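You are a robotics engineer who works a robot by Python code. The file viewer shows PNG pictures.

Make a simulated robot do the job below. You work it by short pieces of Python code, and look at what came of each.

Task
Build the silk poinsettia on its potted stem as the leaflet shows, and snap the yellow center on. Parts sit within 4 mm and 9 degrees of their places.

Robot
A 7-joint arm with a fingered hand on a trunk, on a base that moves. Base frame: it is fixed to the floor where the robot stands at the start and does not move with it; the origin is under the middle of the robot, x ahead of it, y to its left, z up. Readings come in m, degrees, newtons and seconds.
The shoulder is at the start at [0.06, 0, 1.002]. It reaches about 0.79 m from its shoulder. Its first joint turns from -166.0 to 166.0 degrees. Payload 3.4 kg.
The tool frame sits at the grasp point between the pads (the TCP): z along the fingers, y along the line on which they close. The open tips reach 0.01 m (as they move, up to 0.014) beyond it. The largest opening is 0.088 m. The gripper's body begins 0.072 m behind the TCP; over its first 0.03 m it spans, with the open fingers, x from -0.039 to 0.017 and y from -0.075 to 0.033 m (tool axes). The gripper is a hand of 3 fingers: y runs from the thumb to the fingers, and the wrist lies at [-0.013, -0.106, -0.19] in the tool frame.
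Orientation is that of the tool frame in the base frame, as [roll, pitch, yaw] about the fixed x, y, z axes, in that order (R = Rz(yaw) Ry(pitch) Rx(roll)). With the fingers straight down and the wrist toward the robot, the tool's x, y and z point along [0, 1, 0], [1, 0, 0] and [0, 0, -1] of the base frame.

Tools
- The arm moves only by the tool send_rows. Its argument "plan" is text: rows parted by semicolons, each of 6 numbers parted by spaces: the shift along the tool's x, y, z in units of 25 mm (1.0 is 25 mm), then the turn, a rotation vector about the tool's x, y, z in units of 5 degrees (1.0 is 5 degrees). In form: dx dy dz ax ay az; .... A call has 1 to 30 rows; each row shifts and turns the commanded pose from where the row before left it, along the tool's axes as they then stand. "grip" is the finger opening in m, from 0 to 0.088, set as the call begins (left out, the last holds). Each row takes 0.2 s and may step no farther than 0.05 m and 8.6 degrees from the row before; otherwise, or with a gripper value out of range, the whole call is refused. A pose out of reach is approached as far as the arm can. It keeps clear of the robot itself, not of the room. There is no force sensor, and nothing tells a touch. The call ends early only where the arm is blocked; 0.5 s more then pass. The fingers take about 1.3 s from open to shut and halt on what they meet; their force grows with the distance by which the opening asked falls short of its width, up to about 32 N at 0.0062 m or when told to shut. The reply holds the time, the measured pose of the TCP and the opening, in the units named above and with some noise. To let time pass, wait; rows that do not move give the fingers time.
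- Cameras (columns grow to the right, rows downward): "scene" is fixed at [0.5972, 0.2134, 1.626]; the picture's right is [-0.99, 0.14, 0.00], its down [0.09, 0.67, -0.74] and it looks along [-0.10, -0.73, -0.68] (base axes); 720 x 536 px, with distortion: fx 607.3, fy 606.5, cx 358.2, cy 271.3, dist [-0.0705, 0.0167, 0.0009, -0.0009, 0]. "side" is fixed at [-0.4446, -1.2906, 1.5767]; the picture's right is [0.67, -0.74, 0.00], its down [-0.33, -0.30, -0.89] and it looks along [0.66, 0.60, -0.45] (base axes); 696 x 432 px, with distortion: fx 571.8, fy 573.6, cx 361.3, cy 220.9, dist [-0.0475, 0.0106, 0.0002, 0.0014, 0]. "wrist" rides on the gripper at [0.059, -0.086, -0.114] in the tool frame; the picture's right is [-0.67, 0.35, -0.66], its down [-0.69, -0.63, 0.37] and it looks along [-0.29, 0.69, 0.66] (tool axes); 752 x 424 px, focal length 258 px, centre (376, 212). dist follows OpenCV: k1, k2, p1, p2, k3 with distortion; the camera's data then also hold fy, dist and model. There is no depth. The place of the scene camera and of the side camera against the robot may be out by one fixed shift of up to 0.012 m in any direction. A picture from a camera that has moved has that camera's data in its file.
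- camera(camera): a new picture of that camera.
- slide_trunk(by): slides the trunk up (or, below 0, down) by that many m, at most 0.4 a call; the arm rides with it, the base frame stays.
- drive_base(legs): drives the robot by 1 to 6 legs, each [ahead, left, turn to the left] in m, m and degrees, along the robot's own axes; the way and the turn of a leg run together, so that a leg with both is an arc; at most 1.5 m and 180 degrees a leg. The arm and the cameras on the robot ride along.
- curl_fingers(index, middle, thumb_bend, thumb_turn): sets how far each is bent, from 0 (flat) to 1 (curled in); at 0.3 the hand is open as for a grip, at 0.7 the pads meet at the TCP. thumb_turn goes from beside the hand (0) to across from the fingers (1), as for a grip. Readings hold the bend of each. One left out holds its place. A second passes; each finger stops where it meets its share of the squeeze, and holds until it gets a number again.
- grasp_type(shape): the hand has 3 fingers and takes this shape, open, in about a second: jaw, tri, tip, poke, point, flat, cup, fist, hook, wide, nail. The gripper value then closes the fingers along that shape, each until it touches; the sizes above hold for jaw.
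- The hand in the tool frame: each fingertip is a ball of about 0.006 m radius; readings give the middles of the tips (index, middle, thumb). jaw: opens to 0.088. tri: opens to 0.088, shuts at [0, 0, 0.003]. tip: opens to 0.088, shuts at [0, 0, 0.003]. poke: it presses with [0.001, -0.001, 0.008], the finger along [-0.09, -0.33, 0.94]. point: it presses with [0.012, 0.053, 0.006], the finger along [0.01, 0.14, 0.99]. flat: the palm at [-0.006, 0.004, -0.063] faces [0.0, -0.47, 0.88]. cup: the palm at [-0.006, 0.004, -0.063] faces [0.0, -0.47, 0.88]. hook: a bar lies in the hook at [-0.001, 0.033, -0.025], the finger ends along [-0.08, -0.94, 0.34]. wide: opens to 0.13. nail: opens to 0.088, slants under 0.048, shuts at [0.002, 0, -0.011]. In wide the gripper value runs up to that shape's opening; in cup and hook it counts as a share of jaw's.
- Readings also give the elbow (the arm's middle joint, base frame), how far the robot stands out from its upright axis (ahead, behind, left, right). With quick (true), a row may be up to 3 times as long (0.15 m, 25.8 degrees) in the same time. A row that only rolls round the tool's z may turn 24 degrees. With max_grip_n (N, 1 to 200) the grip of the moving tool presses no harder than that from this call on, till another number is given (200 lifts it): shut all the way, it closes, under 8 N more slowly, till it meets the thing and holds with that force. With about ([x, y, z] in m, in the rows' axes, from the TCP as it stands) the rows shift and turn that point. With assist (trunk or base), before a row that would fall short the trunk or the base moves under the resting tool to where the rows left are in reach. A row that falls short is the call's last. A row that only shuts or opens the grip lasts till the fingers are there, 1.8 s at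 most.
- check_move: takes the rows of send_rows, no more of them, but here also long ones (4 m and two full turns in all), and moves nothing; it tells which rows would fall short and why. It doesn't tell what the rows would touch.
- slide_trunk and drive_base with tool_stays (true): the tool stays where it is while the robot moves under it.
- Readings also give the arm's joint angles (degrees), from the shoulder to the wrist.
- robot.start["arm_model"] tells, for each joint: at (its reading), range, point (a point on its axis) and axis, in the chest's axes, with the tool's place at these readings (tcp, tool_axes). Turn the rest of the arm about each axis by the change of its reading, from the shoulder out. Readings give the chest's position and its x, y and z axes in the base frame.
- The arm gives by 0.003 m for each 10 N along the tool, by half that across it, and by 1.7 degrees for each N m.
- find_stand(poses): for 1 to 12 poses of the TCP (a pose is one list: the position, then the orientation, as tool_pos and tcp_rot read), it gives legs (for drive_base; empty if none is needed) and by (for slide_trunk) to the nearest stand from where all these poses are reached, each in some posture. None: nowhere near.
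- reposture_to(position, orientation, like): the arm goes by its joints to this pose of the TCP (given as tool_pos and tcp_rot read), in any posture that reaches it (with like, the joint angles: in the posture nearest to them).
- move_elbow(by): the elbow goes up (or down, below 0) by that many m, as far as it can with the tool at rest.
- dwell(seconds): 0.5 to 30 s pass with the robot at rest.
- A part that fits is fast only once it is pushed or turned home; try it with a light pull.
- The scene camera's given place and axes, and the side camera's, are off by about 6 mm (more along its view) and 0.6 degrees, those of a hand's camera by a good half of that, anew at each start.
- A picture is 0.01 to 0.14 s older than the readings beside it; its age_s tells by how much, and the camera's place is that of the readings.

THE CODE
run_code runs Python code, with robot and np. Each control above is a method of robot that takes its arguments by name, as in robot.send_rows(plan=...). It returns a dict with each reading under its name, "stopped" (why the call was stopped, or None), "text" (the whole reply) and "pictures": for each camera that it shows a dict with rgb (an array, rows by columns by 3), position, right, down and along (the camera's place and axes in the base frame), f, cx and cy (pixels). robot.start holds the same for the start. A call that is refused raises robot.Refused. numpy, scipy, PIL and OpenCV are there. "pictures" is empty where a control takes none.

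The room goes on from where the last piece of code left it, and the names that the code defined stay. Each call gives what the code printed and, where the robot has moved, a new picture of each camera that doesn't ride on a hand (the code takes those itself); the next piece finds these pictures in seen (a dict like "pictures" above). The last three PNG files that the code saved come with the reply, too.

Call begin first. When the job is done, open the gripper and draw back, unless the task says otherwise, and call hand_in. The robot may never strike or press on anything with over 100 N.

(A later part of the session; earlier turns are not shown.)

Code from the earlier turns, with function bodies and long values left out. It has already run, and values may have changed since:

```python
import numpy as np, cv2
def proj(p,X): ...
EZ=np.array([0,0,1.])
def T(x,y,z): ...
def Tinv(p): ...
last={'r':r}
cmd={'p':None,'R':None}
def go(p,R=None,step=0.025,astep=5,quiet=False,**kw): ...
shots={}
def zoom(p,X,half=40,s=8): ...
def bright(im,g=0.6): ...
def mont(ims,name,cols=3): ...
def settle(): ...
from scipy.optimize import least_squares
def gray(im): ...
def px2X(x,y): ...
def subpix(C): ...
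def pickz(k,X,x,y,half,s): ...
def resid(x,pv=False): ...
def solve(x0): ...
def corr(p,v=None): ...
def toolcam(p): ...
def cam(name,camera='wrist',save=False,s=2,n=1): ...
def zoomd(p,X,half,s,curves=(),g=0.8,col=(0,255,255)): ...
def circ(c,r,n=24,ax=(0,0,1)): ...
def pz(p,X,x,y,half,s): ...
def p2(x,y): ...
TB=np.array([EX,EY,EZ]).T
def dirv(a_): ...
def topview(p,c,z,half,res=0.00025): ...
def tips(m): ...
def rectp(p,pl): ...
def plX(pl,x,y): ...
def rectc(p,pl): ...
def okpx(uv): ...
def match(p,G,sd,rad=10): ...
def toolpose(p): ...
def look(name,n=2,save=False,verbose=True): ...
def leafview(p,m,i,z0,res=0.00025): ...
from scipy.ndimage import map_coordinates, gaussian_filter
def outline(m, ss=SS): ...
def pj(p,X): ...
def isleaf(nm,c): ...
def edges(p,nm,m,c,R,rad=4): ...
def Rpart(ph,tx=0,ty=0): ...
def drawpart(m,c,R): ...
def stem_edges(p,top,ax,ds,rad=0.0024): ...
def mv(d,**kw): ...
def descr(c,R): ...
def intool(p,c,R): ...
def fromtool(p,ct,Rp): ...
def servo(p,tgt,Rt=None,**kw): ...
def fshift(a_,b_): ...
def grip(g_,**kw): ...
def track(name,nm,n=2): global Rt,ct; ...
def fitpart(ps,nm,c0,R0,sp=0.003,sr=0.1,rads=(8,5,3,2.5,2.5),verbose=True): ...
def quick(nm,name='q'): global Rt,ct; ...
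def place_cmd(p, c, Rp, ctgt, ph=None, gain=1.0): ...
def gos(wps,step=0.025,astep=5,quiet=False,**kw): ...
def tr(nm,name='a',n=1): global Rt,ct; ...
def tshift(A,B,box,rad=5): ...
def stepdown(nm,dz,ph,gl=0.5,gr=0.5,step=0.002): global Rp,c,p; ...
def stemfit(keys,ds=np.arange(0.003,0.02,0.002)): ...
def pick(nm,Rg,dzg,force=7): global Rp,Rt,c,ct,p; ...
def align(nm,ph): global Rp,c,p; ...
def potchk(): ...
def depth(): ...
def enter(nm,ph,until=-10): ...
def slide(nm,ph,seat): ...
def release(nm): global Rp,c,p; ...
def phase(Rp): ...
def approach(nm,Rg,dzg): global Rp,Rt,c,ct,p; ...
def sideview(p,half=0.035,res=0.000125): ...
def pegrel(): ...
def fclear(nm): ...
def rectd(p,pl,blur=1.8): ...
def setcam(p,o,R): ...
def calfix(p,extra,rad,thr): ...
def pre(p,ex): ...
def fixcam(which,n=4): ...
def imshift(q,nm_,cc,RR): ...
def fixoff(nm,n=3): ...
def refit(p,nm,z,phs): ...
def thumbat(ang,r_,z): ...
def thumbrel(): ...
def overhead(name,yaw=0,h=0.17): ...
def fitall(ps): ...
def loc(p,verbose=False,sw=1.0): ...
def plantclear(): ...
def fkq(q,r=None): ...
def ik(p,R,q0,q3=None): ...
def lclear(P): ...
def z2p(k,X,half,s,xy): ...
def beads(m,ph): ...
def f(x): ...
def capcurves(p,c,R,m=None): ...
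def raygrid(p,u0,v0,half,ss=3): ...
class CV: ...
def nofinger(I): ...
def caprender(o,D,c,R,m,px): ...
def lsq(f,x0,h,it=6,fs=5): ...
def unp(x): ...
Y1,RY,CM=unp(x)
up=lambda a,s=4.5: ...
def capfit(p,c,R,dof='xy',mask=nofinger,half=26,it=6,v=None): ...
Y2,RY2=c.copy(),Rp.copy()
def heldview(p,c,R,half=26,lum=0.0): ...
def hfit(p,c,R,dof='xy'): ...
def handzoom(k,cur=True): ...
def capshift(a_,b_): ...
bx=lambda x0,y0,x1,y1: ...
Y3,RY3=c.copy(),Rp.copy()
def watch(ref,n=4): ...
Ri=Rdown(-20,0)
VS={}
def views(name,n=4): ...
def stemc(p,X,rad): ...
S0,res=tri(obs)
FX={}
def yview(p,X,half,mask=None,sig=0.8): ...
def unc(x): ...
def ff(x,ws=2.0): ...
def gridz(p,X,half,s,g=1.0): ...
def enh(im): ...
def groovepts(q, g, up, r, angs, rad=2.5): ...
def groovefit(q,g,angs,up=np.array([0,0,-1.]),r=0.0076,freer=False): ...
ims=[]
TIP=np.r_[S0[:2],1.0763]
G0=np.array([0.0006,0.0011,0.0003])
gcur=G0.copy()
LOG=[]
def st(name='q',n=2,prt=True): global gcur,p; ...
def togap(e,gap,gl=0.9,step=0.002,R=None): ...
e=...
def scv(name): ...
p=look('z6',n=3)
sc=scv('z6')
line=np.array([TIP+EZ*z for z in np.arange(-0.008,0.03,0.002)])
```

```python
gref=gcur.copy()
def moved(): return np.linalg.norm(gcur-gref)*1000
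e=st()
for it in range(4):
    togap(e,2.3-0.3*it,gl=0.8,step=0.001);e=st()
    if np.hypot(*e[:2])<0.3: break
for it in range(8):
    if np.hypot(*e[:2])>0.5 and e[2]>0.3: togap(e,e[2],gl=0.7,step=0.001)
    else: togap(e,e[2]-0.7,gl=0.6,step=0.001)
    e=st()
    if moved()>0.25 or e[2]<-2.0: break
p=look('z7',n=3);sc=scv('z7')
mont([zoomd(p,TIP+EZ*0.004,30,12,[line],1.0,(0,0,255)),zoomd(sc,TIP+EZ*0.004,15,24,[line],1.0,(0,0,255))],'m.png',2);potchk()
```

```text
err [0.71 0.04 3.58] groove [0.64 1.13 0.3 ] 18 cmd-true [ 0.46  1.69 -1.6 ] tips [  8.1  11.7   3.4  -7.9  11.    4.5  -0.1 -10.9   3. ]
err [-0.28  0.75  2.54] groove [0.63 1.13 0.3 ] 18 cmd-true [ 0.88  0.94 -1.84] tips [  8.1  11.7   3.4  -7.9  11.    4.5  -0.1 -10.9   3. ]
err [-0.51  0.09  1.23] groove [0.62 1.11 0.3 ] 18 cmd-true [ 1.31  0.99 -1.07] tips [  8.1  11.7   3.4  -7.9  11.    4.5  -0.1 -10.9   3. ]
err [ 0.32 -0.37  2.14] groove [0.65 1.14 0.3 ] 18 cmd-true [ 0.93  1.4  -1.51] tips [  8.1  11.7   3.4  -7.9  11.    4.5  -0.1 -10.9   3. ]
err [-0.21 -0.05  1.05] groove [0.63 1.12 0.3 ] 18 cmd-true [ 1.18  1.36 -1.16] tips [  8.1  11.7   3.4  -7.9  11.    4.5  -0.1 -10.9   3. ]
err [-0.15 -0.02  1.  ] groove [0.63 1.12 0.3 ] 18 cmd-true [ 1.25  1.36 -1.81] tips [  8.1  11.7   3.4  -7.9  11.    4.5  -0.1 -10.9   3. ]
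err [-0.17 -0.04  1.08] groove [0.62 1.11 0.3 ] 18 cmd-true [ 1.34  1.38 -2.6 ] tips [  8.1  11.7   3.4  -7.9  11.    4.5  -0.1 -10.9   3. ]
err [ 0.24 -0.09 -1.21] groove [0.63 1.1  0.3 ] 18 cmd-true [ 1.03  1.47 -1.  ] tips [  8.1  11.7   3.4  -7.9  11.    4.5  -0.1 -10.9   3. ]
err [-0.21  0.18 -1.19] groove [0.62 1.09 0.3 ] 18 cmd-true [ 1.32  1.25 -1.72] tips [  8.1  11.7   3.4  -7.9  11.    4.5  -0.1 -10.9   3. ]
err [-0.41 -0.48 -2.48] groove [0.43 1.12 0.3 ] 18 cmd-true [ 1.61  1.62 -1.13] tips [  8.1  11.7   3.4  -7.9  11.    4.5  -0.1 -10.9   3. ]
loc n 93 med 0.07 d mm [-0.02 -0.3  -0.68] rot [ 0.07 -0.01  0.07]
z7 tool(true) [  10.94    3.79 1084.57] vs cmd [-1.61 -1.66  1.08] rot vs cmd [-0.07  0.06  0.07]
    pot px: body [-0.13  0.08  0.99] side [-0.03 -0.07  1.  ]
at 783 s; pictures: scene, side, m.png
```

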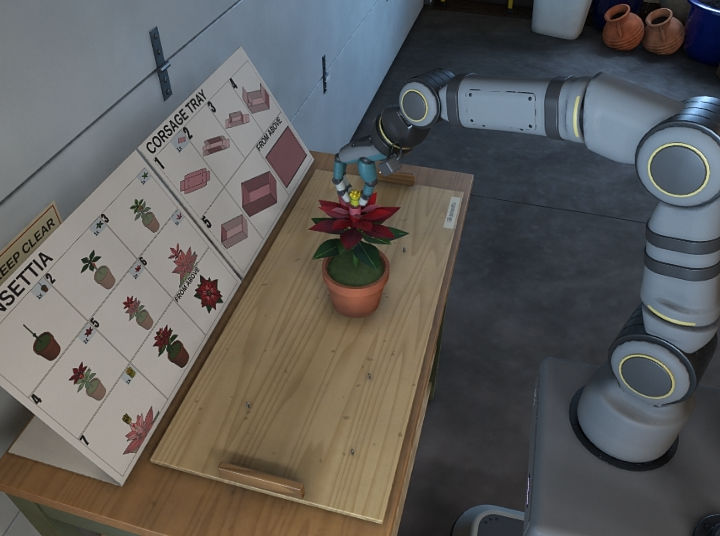

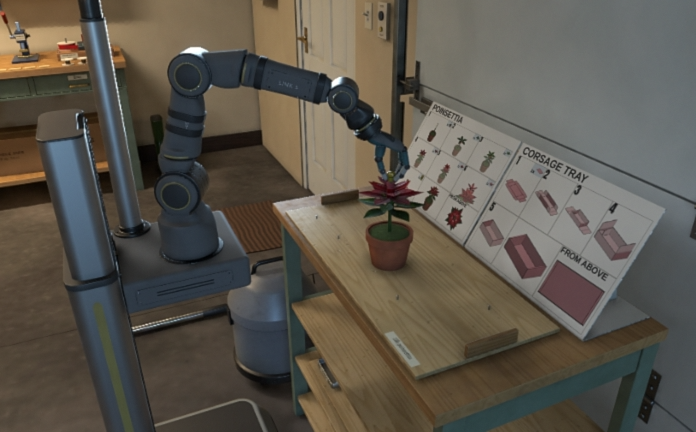

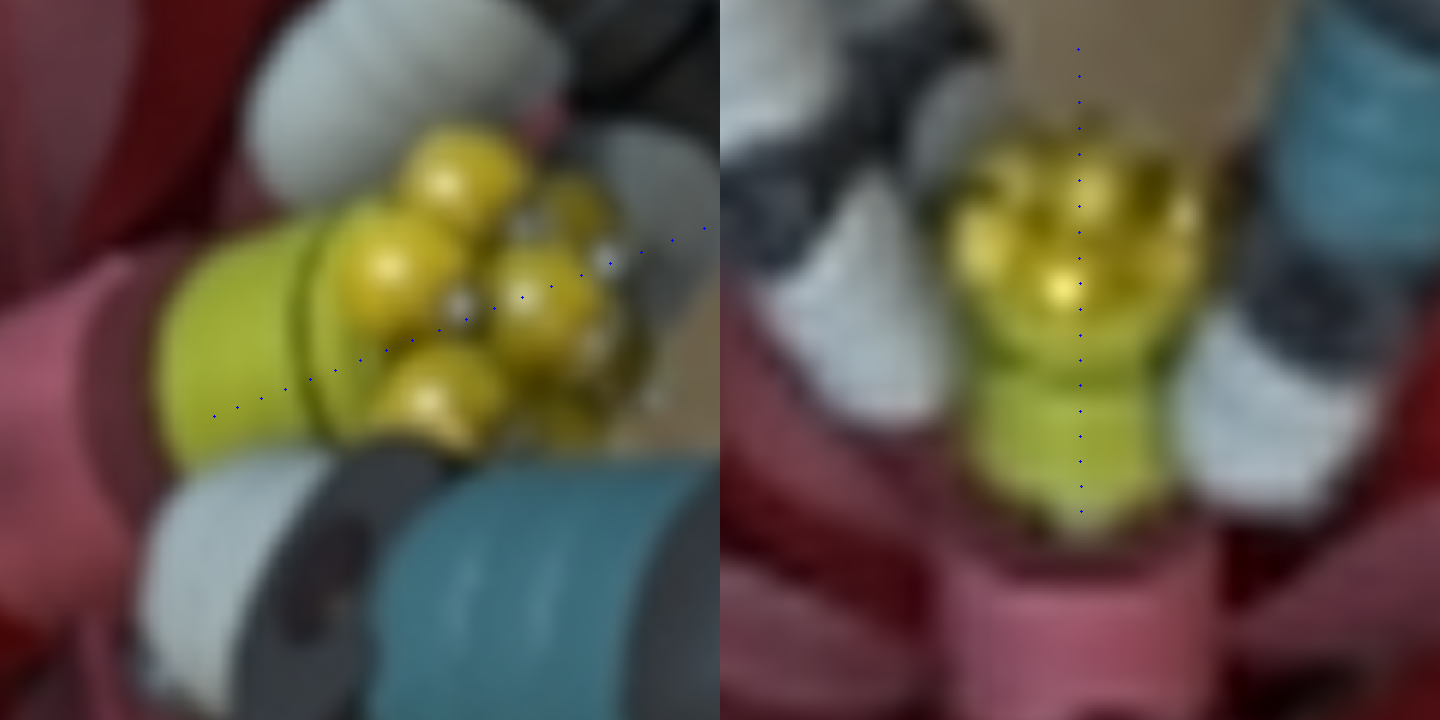

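```python
gref=gcur.copy()
for it in range(8):
    e2=e.copy();e2[:2]-=[-0.25,-0.35]
    togap(e2,e[2]-1.0,gl=0.4,step=0.001);e=st()
    if moved()>0.45 or e[2]<-7.0: break
p=look('z8',n=3);sc=scv('z8')
mont([zoomd(p,TIP+EZ*0.0,30,12,[line],1.0,(0,0,255)),zoomd(sc,TIP+EZ*0.0,15,24,[line],1.0,(0,0,255))],'m.png',2);potchk()
```

```text
err [ 0.22  0.14 -3.64] groove [0.6  1.09 0.3 ] 17 cmd-true [ 1.08  1.22 -0.98] tips [  8.1  11.7   3.4  -7.9  11.    4.5  -0.1 -10.9   3. ]
err [-0.3  -0.18 -3.91] groove [0.55 1.08 0.3 ] 17 cmd-true [ 1.39  1.3  -1.71] tips [  8.1  11.7   3.4  -7.9  11.    4.5  -0.1 -10.9   3. ]
err [ 0.13  0.62 -5.9 ] groove [0.81 1.19 0.3 ] 18 cmd-true [ 1.18  0.64 -0.71] tips [  8.1  11.7   3.4  -7.9  11.    4.5  -0.1 -10.9   3. ]
err [ 0.09 -0.02 -7.02] groove [0.7  1.23 0.3 ] 18 cmd-true [ 1.05  0.77 -0.59] tips [  8.1  11.7   3.4  -7.9  11.    4.5  -0.1 -10.9   3. ]
loc n 91 med 0.06 d mm [-1.67 -0.15 -0.78] rot [-0.04 -0.01 -0.  ]
z8 tool(true) [  11.26    4.1  1080.08] vs cmd [-1.04 -0.75  0.59] rot vs cmd [-0.08  0.07  0.05]
    pot px: body [-0.13  0.08  0.99] side [-0.02 -0.07  1.  ]
at 788 s; pictures: scene, side, m.png
```

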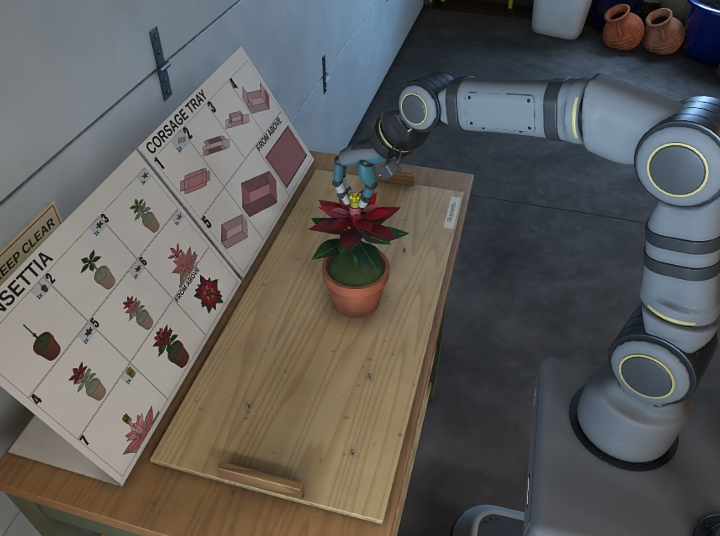

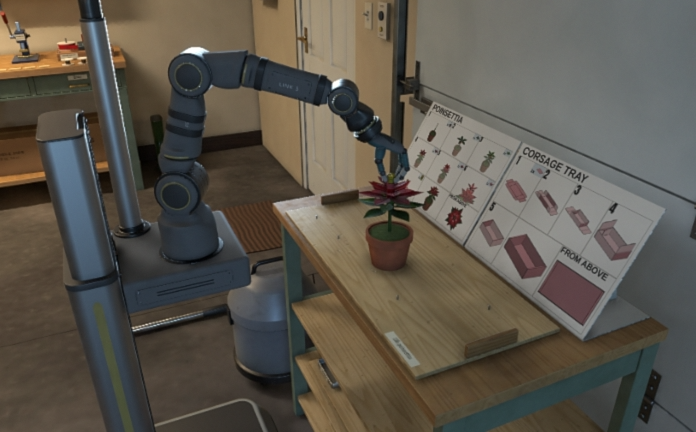

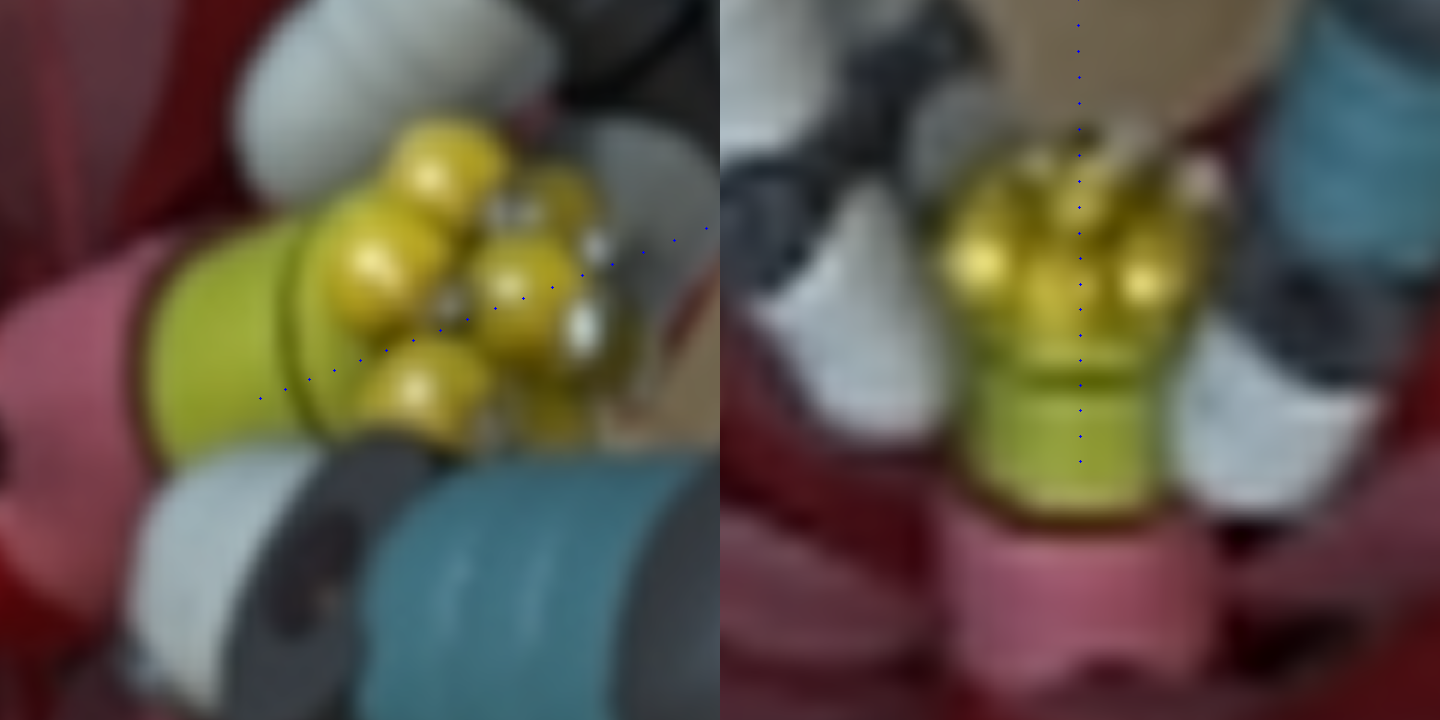

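```python
def gworld(p,g):
    # groove height if it lies on the stem axis
    t,R=toolpose(p);X=t+R@g;o=p['position'];d=X-o;a=np.r_[d[:2],0];s=((TIP-o)@a)/(d@a);return (o+s*d)[2]
print(gworld(p,gcur))
for it in range(3):
    mv([0,0,-0.0008],quiet=True);settle();e=st(n=3);print('   groove z on axis',round(gworld(p,gcur)*1000,2),'tool z',round(toolpose(p)[0][2]*1000,2))
p=look('z9',n=3);sc=scv('z9')
mont([zoomd(p,TIP+EZ*0.0,30,12,[line],1.0,(0,0,255)),zoomd(sc,TIP+EZ*0.0,15,24,[line],1.0,(0,0,255))],'m.png',2);potchk()
```

```text
1.0799129631255793
err [-0.33  0.28 -7.05] groove [0.67 1.14 0.3 ] 19 cmd-true [ 1.39  0.47 -1.37] tips [  8.1  11.7   3.4  -7.9  11.    4.5  -0.1 -10.9   3. ]
   groove z on axis 1079.38 tool z 1080.05
err [-0.55  0.23 -8.02] groove [0.51 1.23 0.3 ] 17 cmd-true [ 1.63  0.34 -1.2 ] tips [  8.1  11.7   3.4  -7.1  12.2   4.   -0.1 -10.9   3. ]
   groove z on axis 1078.33 tool z 1079.09
err [-0.26 -0.04 -8.25] groove [0.88 1.35 0.3 ] 19 cmd-true [ 1.58  0.92 -1.77] tips [  8.1  11.7   3.4  -7.1  12.2   4.   -0.1 -10.9   3. ]
   groove z on axis 1078.5 tool z 1078.85
loc n 93 med 0.06 d mm [-0.75  0.95  0.16] rot [-0.02 -0.05 -0.06]
z9 tool(true) [  10.73    3.97 1078.96] vs cmd [-1.57 -0.89  1.87] rot vs cmd [-0.07  0.1   0.07]
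    pot px: body [-0.13  0.08  0.99] side [-0.04 -0.05  1.  ]
at 791 s; pictures: scene, side, m.png
```

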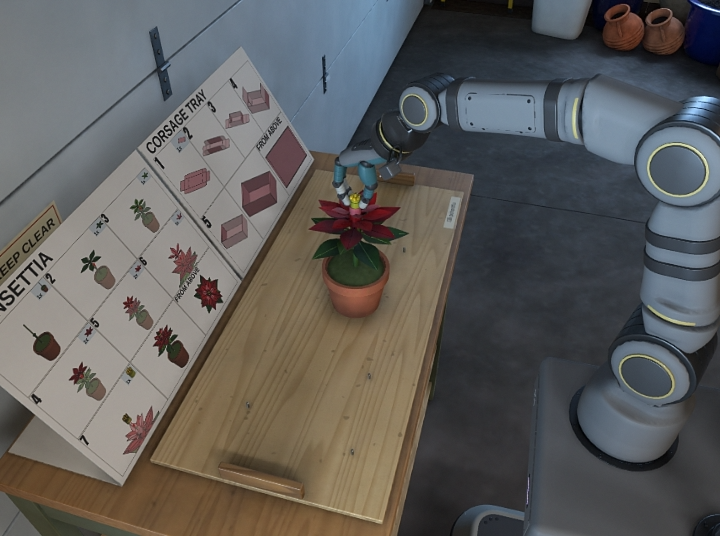

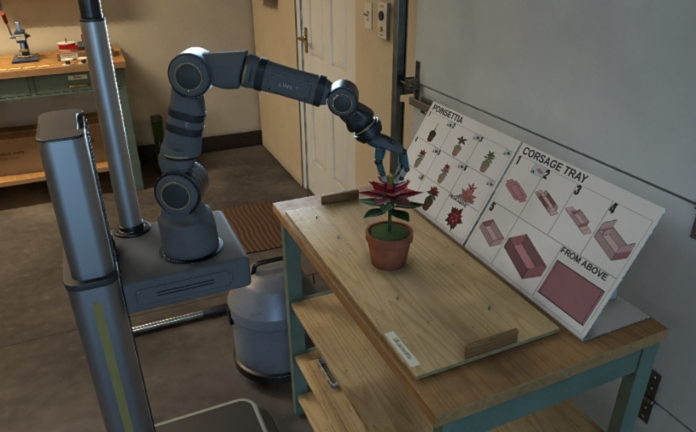

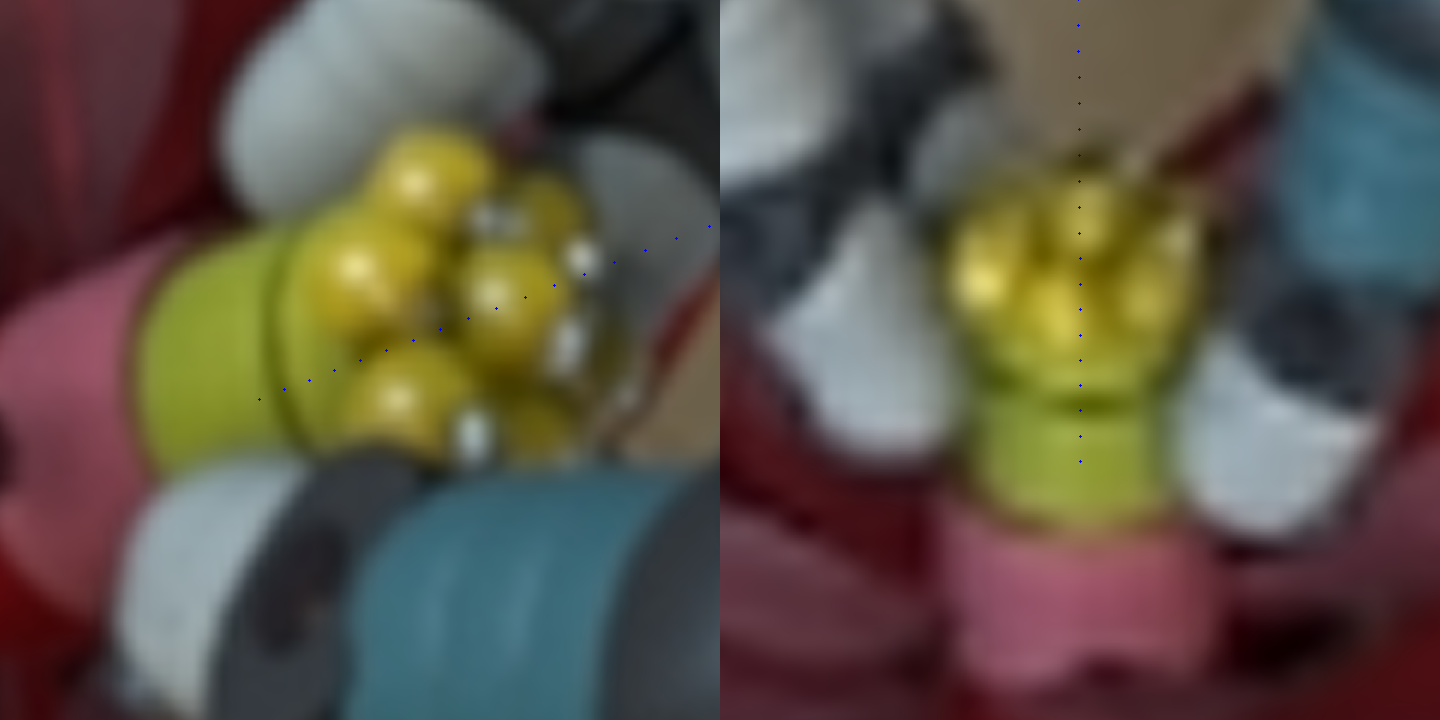

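```python
for it in range(3):
    mv([0,0,-0.0008],quiet=True);settle();e=st(n=3);print('   groove z on axis',round(gworld(p,gcur)*1000,2),'tool z',round(toolpose(p)[0][2]*1000,2),'along',round(gcur@[-570,820,0],2))
    if gcur@[-570,820,0]>1.3: break
p=look('z10',n=3);sc=scv('z10')
mont([zoomd(p,TIP+EZ*0.0,30,12,[line],1.0,(0,0,255)),zoomd(sc,TIP+EZ*0.0,15,24,[line],1.0,(0,0,255))],'m.png',2);potchk()
```

```text
err [-0.27 -0.08 -9.35] groove [0.45 1.77 0.3 ] 18 cmd-true [ 1.85  0.41 -1.47] tips [  8.1  11.7   3.4  -7.1  12.2   4.   -0.1 -10.9   3. ]
   groove z on axis 1077.42 tool z 1077.76 along 1.19
err [  0.41  -1.15 -10.06] groove [-0.02  1.99  0.3 ] 17 cmd-true [ 1.21  0.97 -1.55] tips [  8.1  11.7   3.4  -6.9  11.3   4.5  -0.1 -10.9   3. ]
   groove z on axis 1078.04 tool z 1077.04 along 1.64
loc n 94 med 0.07 d mm [-0.72  1.16 -0.52] rot [-0.08 -0.01  0.04]
z10 tool(true) [  11.09    3.88 1077.02] vs cmd [-1.21 -0.97  1.53] rot vs cmd [-0.07  0.05  0.08]
    pot px: body [-0.13  0.08  0.99] side [-0.02 -0.08  1.  ]
at 793 s; pictures: scene, side, m.png
```

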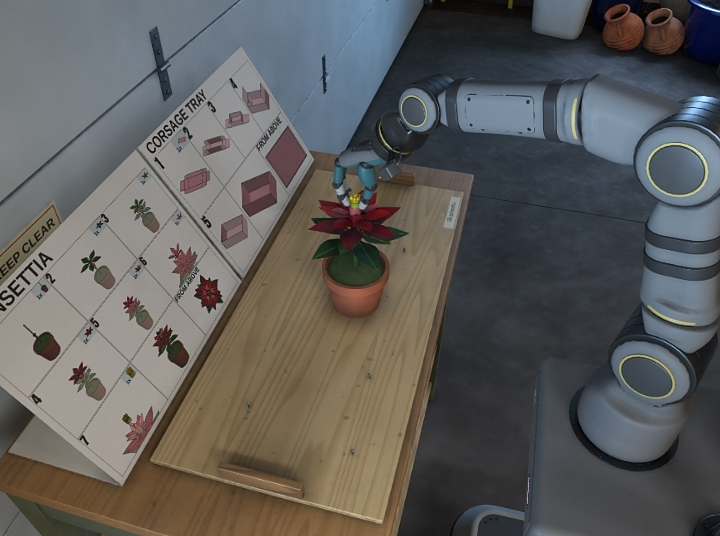

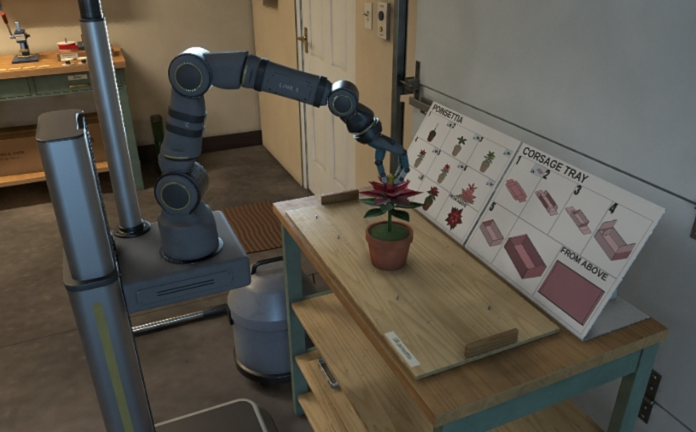

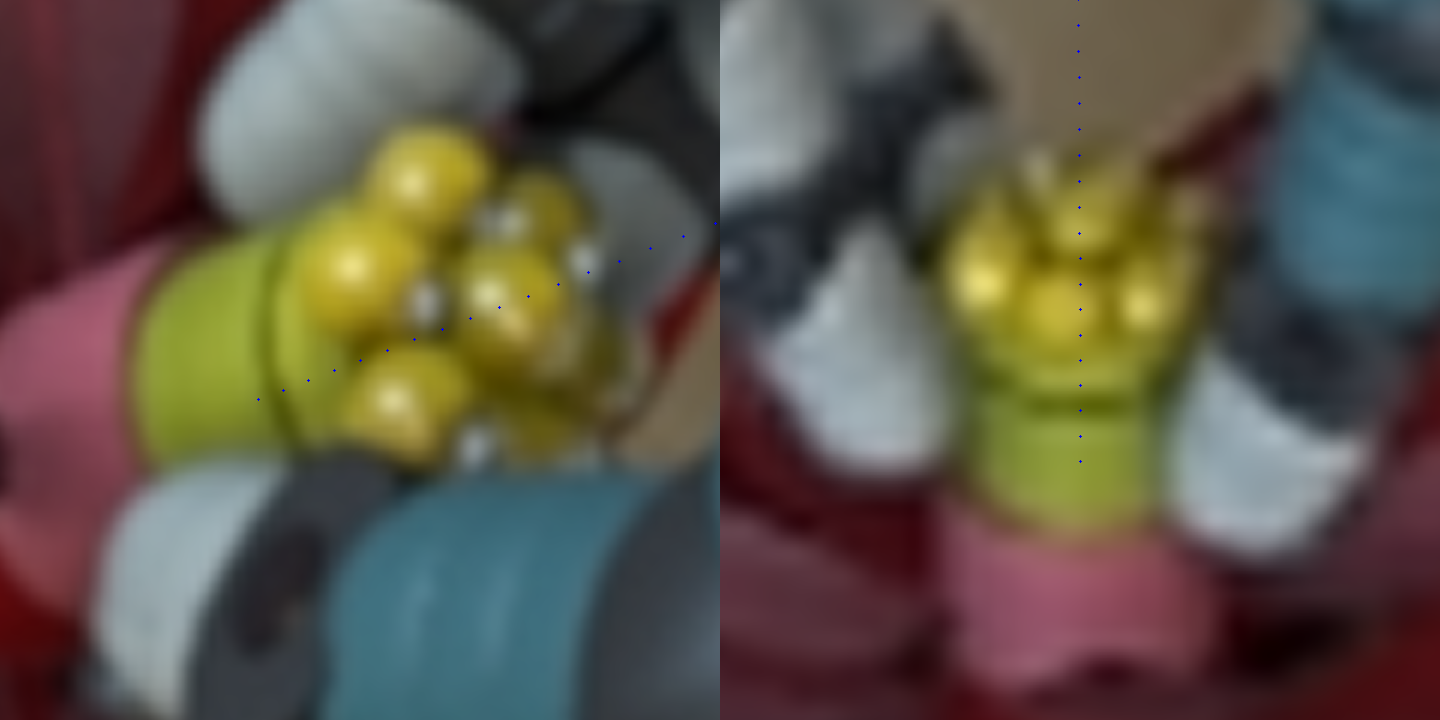

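```python
for it in range(6):
    mv([0,0,0.001],quiet=True);settle();e=st(n=2);gz=gworld(p,gcur)*1000;print('   groove z on axis',round(gz,2),'tool z',round(toolpose(p)[0][2]*1000,2),'along',round(gcur@[-570,820,0],2))
    if gz>1080.2: break
p=look('z11',n=3);sc=scv('z11')
mont([zoomd(p,TIP+EZ*0.0,30,12,[line],1.0,(0,0,255)),zoomd(sc,TIP+EZ*0.0,15,24,[line],1.0,(0,0,255))],'m.png',2);potchk()
```

```text
err [ 0.01 -0.44 -9.3 ] groove [0.22 1.77 0.3 ] 17 cmd-true [ 1.48  0.56 -1.32] tips [  8.1  11.7   3.4  -6.9  11.3   4.5  -0.1 -10.9   3. ]
   groove z on axis 1077.96 tool z 1077.8 along 1.32
err [-0.11 -0.7  -8.62] groove [0.52 1.69 0.3 ] 18 cmd-true [ 1.64  1.12 -0.99] tips [  8.1  11.7   3.4  -6.9  11.3   4.5  -0.1 -10.9   3. ]
   groove z on axis 1078.77 tool z 1078.48 along 1.09
err [-0.18 -0.43 -7.56] groove [0.53 1.79 0.3 ] 17 cmd-true [ 1.79  0.83 -1.05] tips [  8.1  11.7   3.4  -6.9  11.3   4.5  -0.1 -10.9   3. ]
   groove z on axis 1079.57 tool z 1079.54 along 1.16
err [ 0.36 -0.84 -6.7 ] groove [0.39 1.57 0.3 ] 17 cmd-true [ 1.    1.18 -0.92] tips [  8.1  11.7   3.4  -6.9  11.3   4.5  -0.1 -10.9   3. ]
   groove z on axis 1081.12 tool z 1080.4 along 1.07
loc n 93 med 0.07 d mm [-0.62  0.64  0.34] rot [-0.08 -0.08 -0.  ]
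z11 tool(true) [  11.32    3.75 1080.45] vs cmd [-0.98 -1.1   0.96] rot vs cmd [-0.08  0.1   0.06]
    pot px: body [-0.13  0.09  0.99] side [-0.03 -0.07  1.  ]
at 796 s; pictures: scene, side, m.png
```

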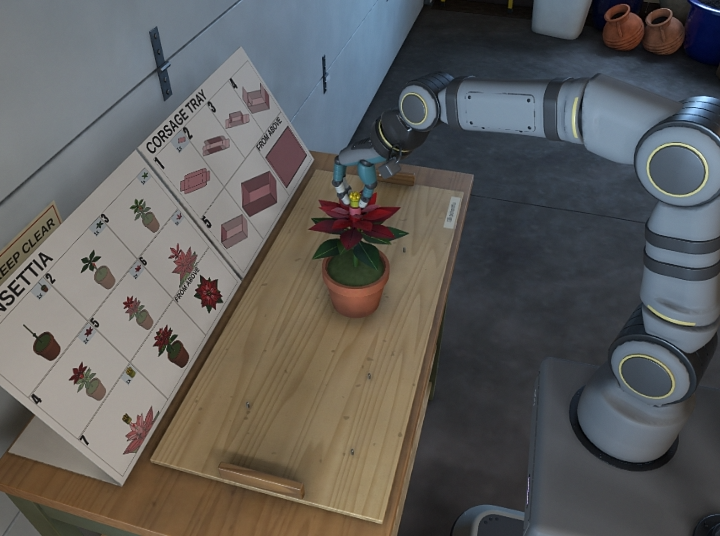

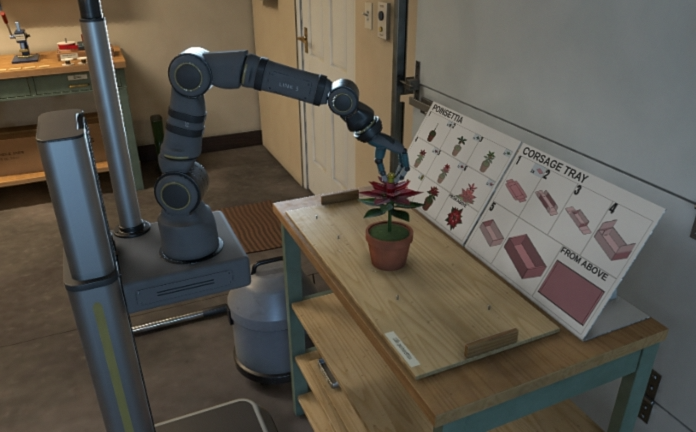

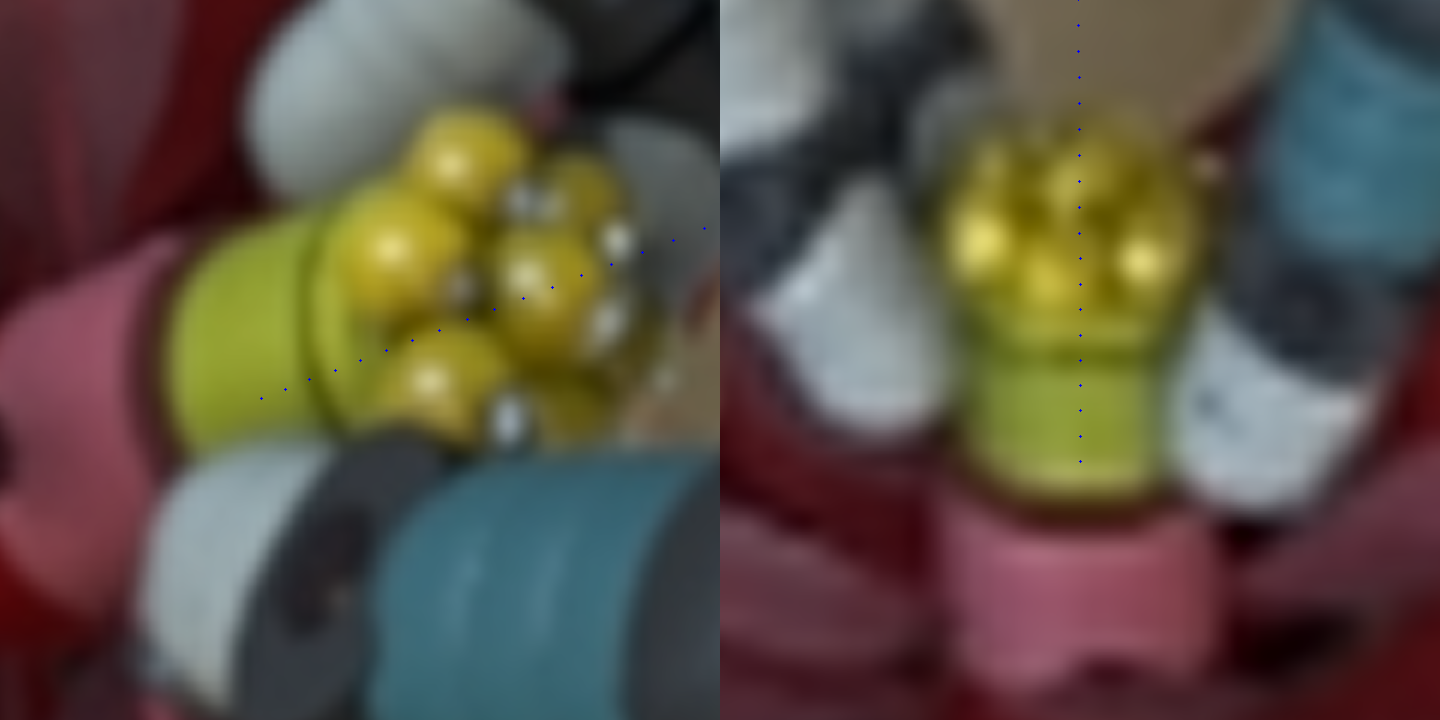

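```python
mv([0,0.0002,-0.0022],step=0.001,quiet=True);settle();e=st();print(gworld(p,gcur))
grip(0.024);p=look('z12',n=3);sc=scv('z12')
ims=[zoomd(p,TIP,30,8,[line],1.0,(0,0,255)),zoomd(sc,TIP,15,16,[line],1.0,(0,0,255))]
mv([0,0,0.034],step=0.004,quiet=True);settle()
grip(0.0,max_grip_n=12);settle();p=look('z13',n=3);sc=scv('z13');print(last['r']['fingertips'])
ims+=[zoomd(p,TIP+EZ*0.015,40,6,[line],1.0,(0,0,255)),zoomd(sc,TIP+EZ*0.015,20,12,[line],1.0,(0,0,255))]
mont(ims,'m.png',2);potchk()
```

```text
err [ 0.1  -1.03 -8.11] groove [0.44 1.79 0.3 ] 17 cmd-true [ 1.49  1.55 -1.71] tips [  8.1  11.7   3.4  -6.9  11.3   4.5  -0.1 -10.9   3. ]
1.0797077151987162
grip 0.0237 [[0.0077, 0.0177, 0.0033], [-0.0069, 0.0182, 0.004], [0.0002, -0.0182, 0.0014]]
loc n 93 med 0.07 d mm [-0.68 -0.04 -1.05] rot [ 0.01 -0.07  0.07]
z12 tool(true) [  10.72    3.23 1078.98] vs cmd [-1.58 -1.82  1.69] rot vs cmd [-0.08  0.07  0.07]
grip 0.0002 [[0.0068, 0.0013, 0.0033], [-0.0088, 0.0002, 0.0023], [0.0002, -0.003, 0.0015]]
loc n 104 med 0.08 d mm [-0.68  0.27  0.08] rot [-0.08 -0.02 -0.01]
z13 tool(true) [  11.25    3.82 1112.73] vs cmd [-1.05 -1.24  1.44] rot vs cmd [-0.03  0.1   0.12]
[[0.0068, 0.0013, 0.0033], [-0.0088, 0.0002, 0.0023], [0.0002, -0.003, 0.0015]]
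    pot px: body [-0.13  0.08  0.99] side [-0.03 -0.07  1.  ]
at 805 s; pictures: scene, side, m.png
```

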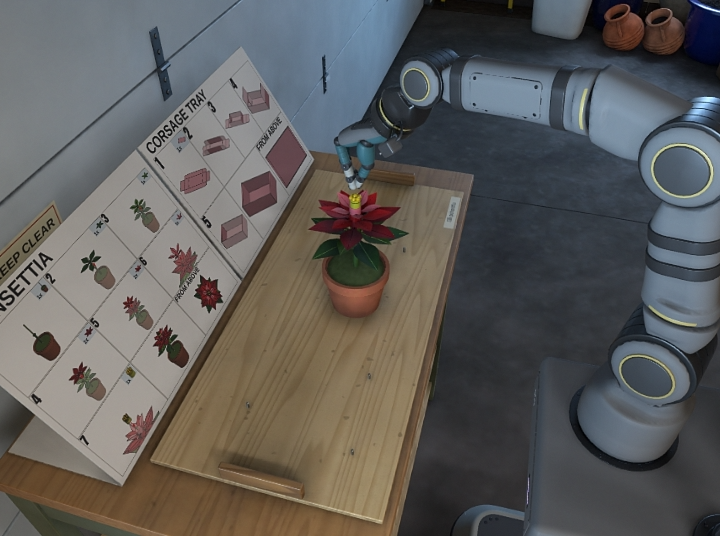

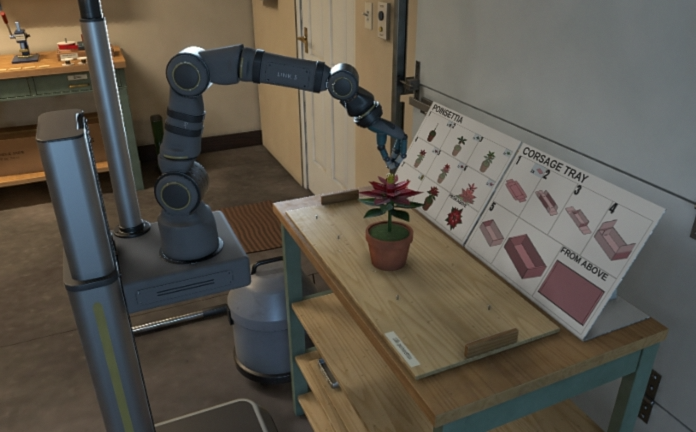

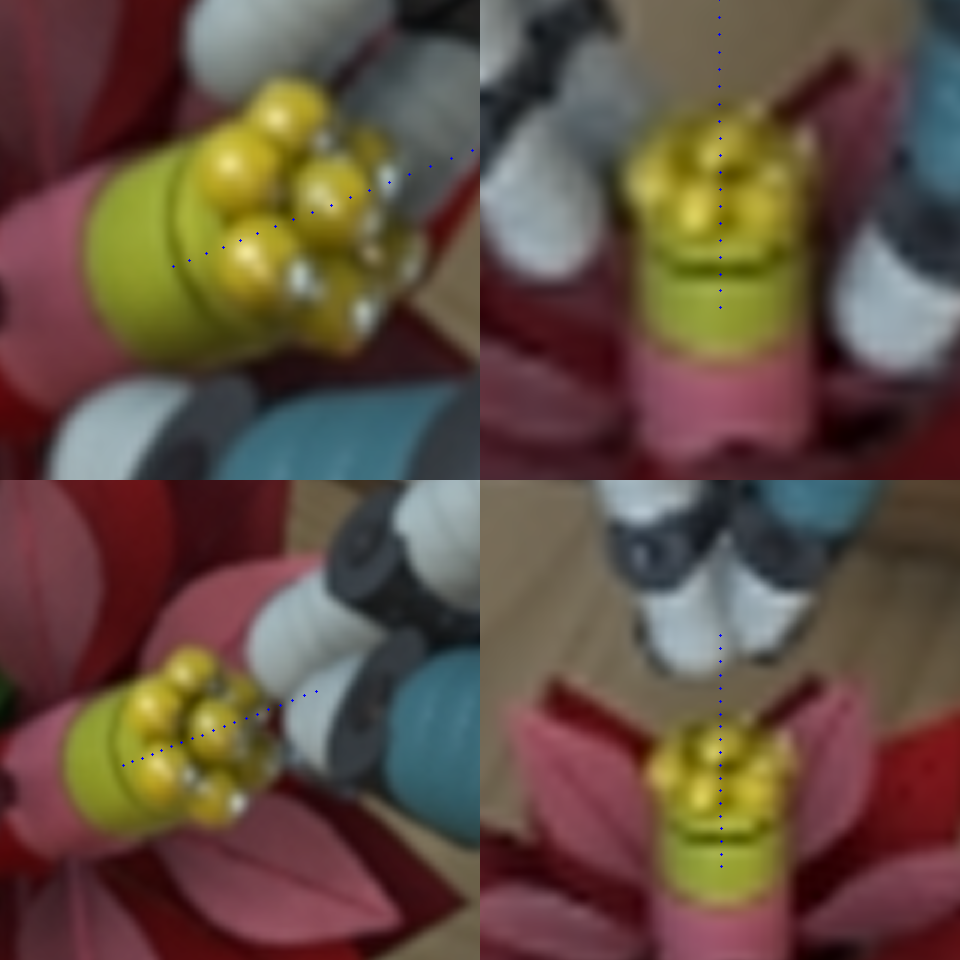

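```python
grip(0.0036,max_grip_n=200);settle();p=look('z14',n=3)
def circum(P):
    P=np.array(P)[:,:2];A=2*(P[1:]-P[0]);b_=(P[1:]**2).sum(1)-(P[0]**2).sum();c_=np.linalg.solve(A,b_);return c_,np.linalg.norm(P[0]-c_)
print(circum(last['r']['fingertips']),np.mean(last['r']['fingertips'],0))
def gz(p,z0=1.078):
    g,r,n,e,E=groovefit(p,np.r_[TIP[:2],z0],np.arange(-70,71,5),up=EZ);o=p['position'];d=g-o;a=np.r_[d[:2],0];s=((TIP-o)@a)/(d@a);X=o+s*d;return round(X[2]*1000,2),(Tinv(X)-Tinv(TIP))[:2].round(5)*1000,n
for k in ('z12','z13','z14'): print(k,gz(shots[k]))
sc=scv('z14');c=np.r_[TIP[:2],1.068];Rp=Rpart(30.5)
mont([zoomd(p,TIP+EZ*0.010,30,12,capcurves(p,c,Rp)[2:],1.0,(0,0,255)),zoomd(sc,TIP+EZ*0.015,20,18,[line],1.0,(0,0,255))],'m.png',2)
```

```text
grip 0.004 [[0.0064, 0.0069, 0.0028], [-0.0069, 0.0086, 0.0031], [0.0004, -0.008, 0.0027]]
loc n 104 med 0.07 d mm [-0.76  0.14 -0.01] rot [-0.07 -0.04  0.01]
z14 tool(true) [  11.22    3.72 1112.65] vs cmd [-1.08 -1.33  1.36] rot vs cmd [-0.02  0.08  0.13]
(array([-0.0011,  0.0013]), np.float64(0.009371793120902588)) [-0.      0.0025  0.0029]
z12 (np.float64(1077.76), array([0.01, 0.01]), 18)
z13 (np.float64(1078.18), array([-0.09, -0.06]), 17)
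z14 (np.float64(1078.16), array([-0.18, -0.13]), 17)
at 807 s; pictures: scene, side, m.png
```

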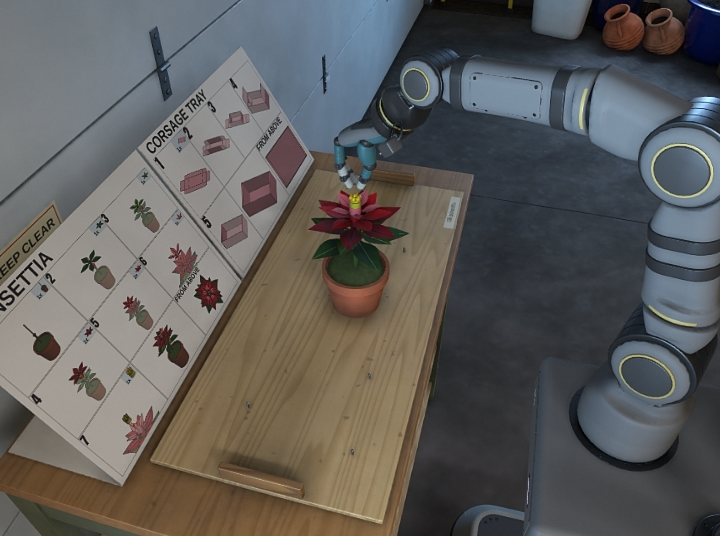

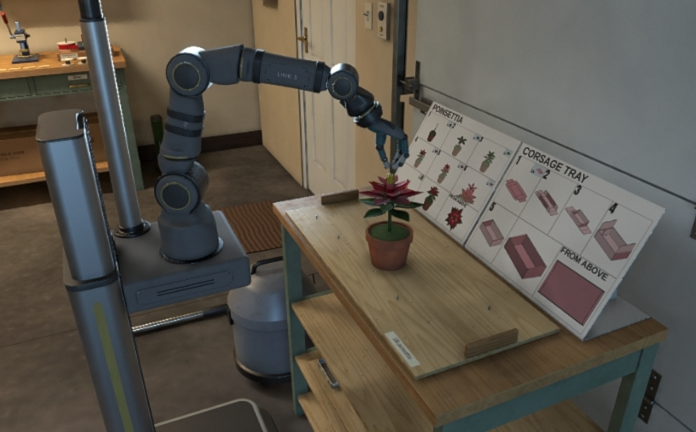

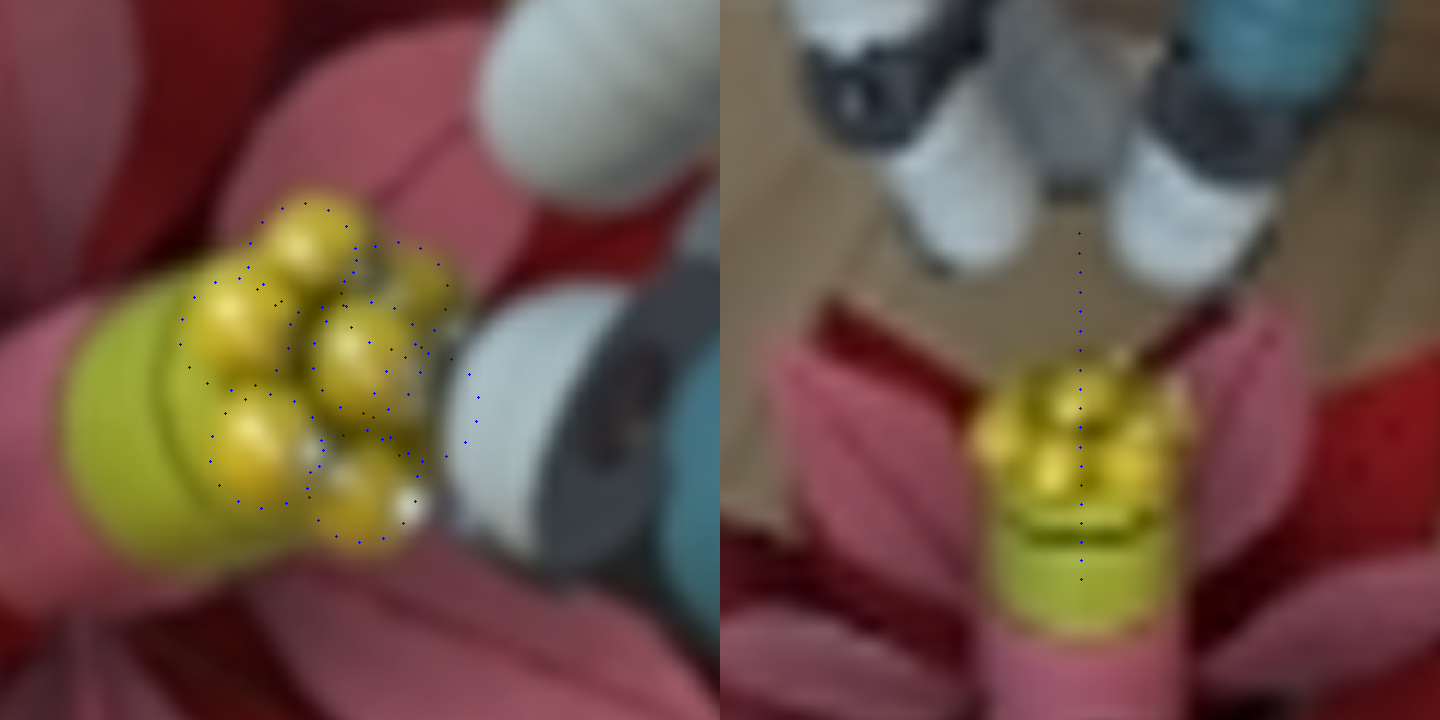

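```python
PC=np.array([-0.0003,0.0013,0])
def pst(name='q'):
    global p
    p=look(name,n=2,verbose=False);t,R=toolpose(p);e=TB.T@(t+R@PC-TIP)*1000;e[2]=t[2]*1000
    try: g_=gz(p)
    except Exception as ex_: g_=None
    print('lat',e[:2].round(2),'z',round(e[2],2),'give',round(e[2]-cmd['p'][2]*1000,2),'groove',g_,'tips',(np.array(last['r']['fingertips'])*1000).ravel().round(1));return e
e=pst()
for z_ in (1104,1099,1097):
    togap(e,z_,gl=0.8,step=0.002);e=pst()
for it in range(5):
    go(cmd['p']+TB@np.r_[-e[:2]*(0.5 if it<1 else 0),-1.5]*1e-3,step=0.001,quiet=True);settle();e=pst()
    if np.hypot(*e[:2])>1.8: break
p=look('z15',n=3);sc=scv('z15')
mont([zoomd(p,TIP+EZ*0.005,30,12,[line],1.0,(0,0,255)),zoomd(sc,TIP+EZ*0.008,20,18,[line],1.0,(0,0,255))],'m.png',2);potchk()
```

```text
lat [-0.3  -1.52] z 1112.65 give 1.36 groove (np.float64(1078.21), array([-0.17, -0.12]), 17) tips [ 6.4  6.9  2.8 -6.9  8.6  3.1  0.4 -8.   2.7]
lat [-0.12 -0.1 ] z 1104.26 give 1.62 groove (np.float64(1077.75), array([-0.18, -0.13]), 20) tips [ 6.4  6.9  2.8 -6.9  8.6  3.1  0.4 -8.   2.7]
lat [-0.23 -0.23] z 1099.57 give 2.19 groove (np.float64(1077.69), array([-0.15, -0.11]), 19) tips [ 6.4  6.9  2.8 -6.9  8.6  3.1  0.4 -8.   2.7]
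lat [-0.04 -1.04] z 1099.12 give 4.31 groove (np.float64(1077.8), array([-0.08, -0.06]), 19) tips [ 6.4  6.9  2.8 -7.   6.8  3.3  0.4 -8.   2.7]
lat [ 0.84 -0.01] z 1099.82 give 6.51 groove (np.float64(1078.15), array([-0.1 , -0.07]), 18) tips [ 6.4  6.9  2.8 -7.9  7.   2.6  0.4 -8.   2.7]
SHORT [0.0127 0.0029 1.0998] [0.0128 0.0071 1.0918] time_s: 813.1
tool_pos: [0.5068, -0.5373, 1.0998]
tcp_rot: [179.6, 0.2, 47.0]
grip_width: 0.0044
shape: tri
bend: [0.69, 0.7, 0.68, 1.0]
fingertips: [[0.0064, 0.0069, 0.0028], [-0.0071, 0.0069, 0.0025], [0.0004, -0.008, 0.0027]]
joint angles: [25.1, 4.6, 0.0, 98.2, 4.4, 40.0, -7.4]
elbow: [0.2116, -0.2434, 1.3267]
joints allow a turn about the tool's z of: [120.0, -100.0]
trunk travel left (down, up): [-0.541, 0.049]
robot x, y, heading: [0.1232, -0.1772, -22.9]
stands out: [0.533, 0.273, 0.265, 0.27]
chest position: [0.1207, -0.1783, 1.0677]
chest axes: [[0.9221, -0.3868, 0.0009], [0.3868, 0.9221, -0.0003], [-0.0008, 0.0006, 1.0]]
Traceback (most recent call last):
  File "code127", line 12, in <module>
    go(cmd['p']+TB@np.r_[-e[:2]*(0.5 if it<1 else 0),-1.5]*1e-3,step=0.001,quiet=True);settle();e=pst()
    ~~^^^^^^^^^^^^^^^^^^^^^^^^^^^^^^^^^^^^^^^^^^^^^^^^^^^^^^^^^^^^^^^^^^^^^^^^^^^^^^^^
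  File "code5", line 27, in go
    def go(p,R=None,step=0.025,astep=5,quiet=False,**kw): return gos([(p,R)],step,astep,quiet,**kw)
                                                                 ~~~^^^^^^^^^^^^^^^^^^^^^^^^^^^^^^^
  File "code33", line 13, in gos
    print('SHORT',Tinv(pm),Tinv(p),r['text']);sync();raise RuntimeError('short')
                                                     ^^^^^^^^^^^^^^^^^^^^^^^^^^^
RuntimeError: short
at 813 s; pictures: scene, side
```

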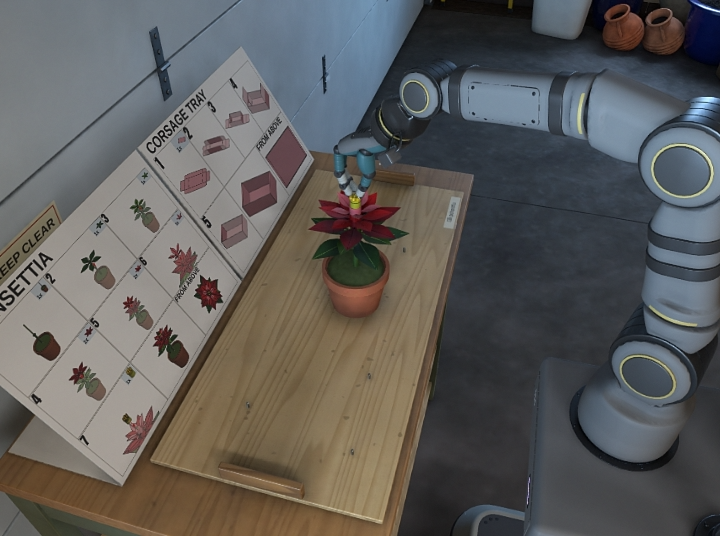

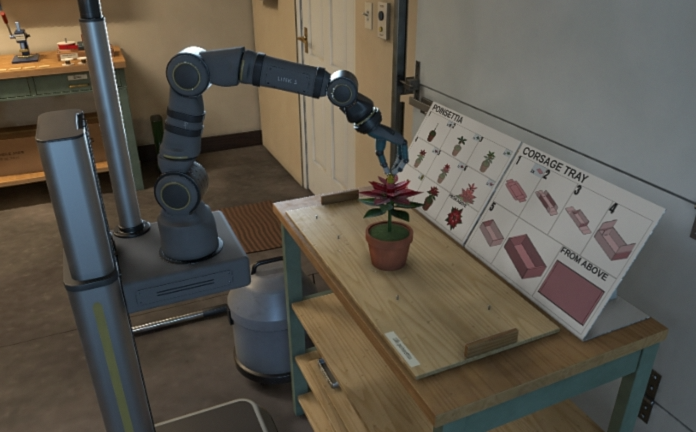

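```python
cmd['p']=T(0.0128,0.0071,1.0918);cmd['R']=Ri.copy()
settle();e=pst('z15');sc=scv('z15');potchk()
ims=[zoomd(p,TIP+EZ*0.005,30,12,[line],1.0,(0,0,255)),zoomd(sc,TIP+EZ*0.008,20,18,[line],1.0,(0,0,255))]
mv([0,-0.001,0.008],step=0.002,quiet=True);mv([0,0,0.011],step=0.003,quiet=True);settle();e=pst('z16');sc=scv('z16');potchk()
ims+=[zoomd(p,TIP+EZ*0.005,30,12,[line],1.0,(0,0,255)),zoomd(sc,TIP+EZ*0.008,20,18,[line],1.0,(0,0,255))]
mont(ims,'m.png',2)
```

```text
lat [ 0.56 -0.39] z 1098.99 give 7.19 groove (np.float64(1078.13), array([-0.22, -0.15]), 20) tips [ 6.4  6.9  2.8 -7.1  6.9  2.5  0.4 -8.   2.7]
    pot px: body [-0.11  0.11  0.99] side [-0.07 -0.07  1.  ]
lat [ 0.25 -0.61] z 1112.11 give 1.31 groove (np.float64(1078.99), array([-0.29, -0.21]), 17) tips [ 6.4  6.9  2.8 -7.   7.9  3.9 -0.4 -9.1  1.7]
    pot px: body [-0.11  0.09  0.99] side [-0.06 -0.06  1.  ]
at 817 s; pictures: scene, side, m.png
```

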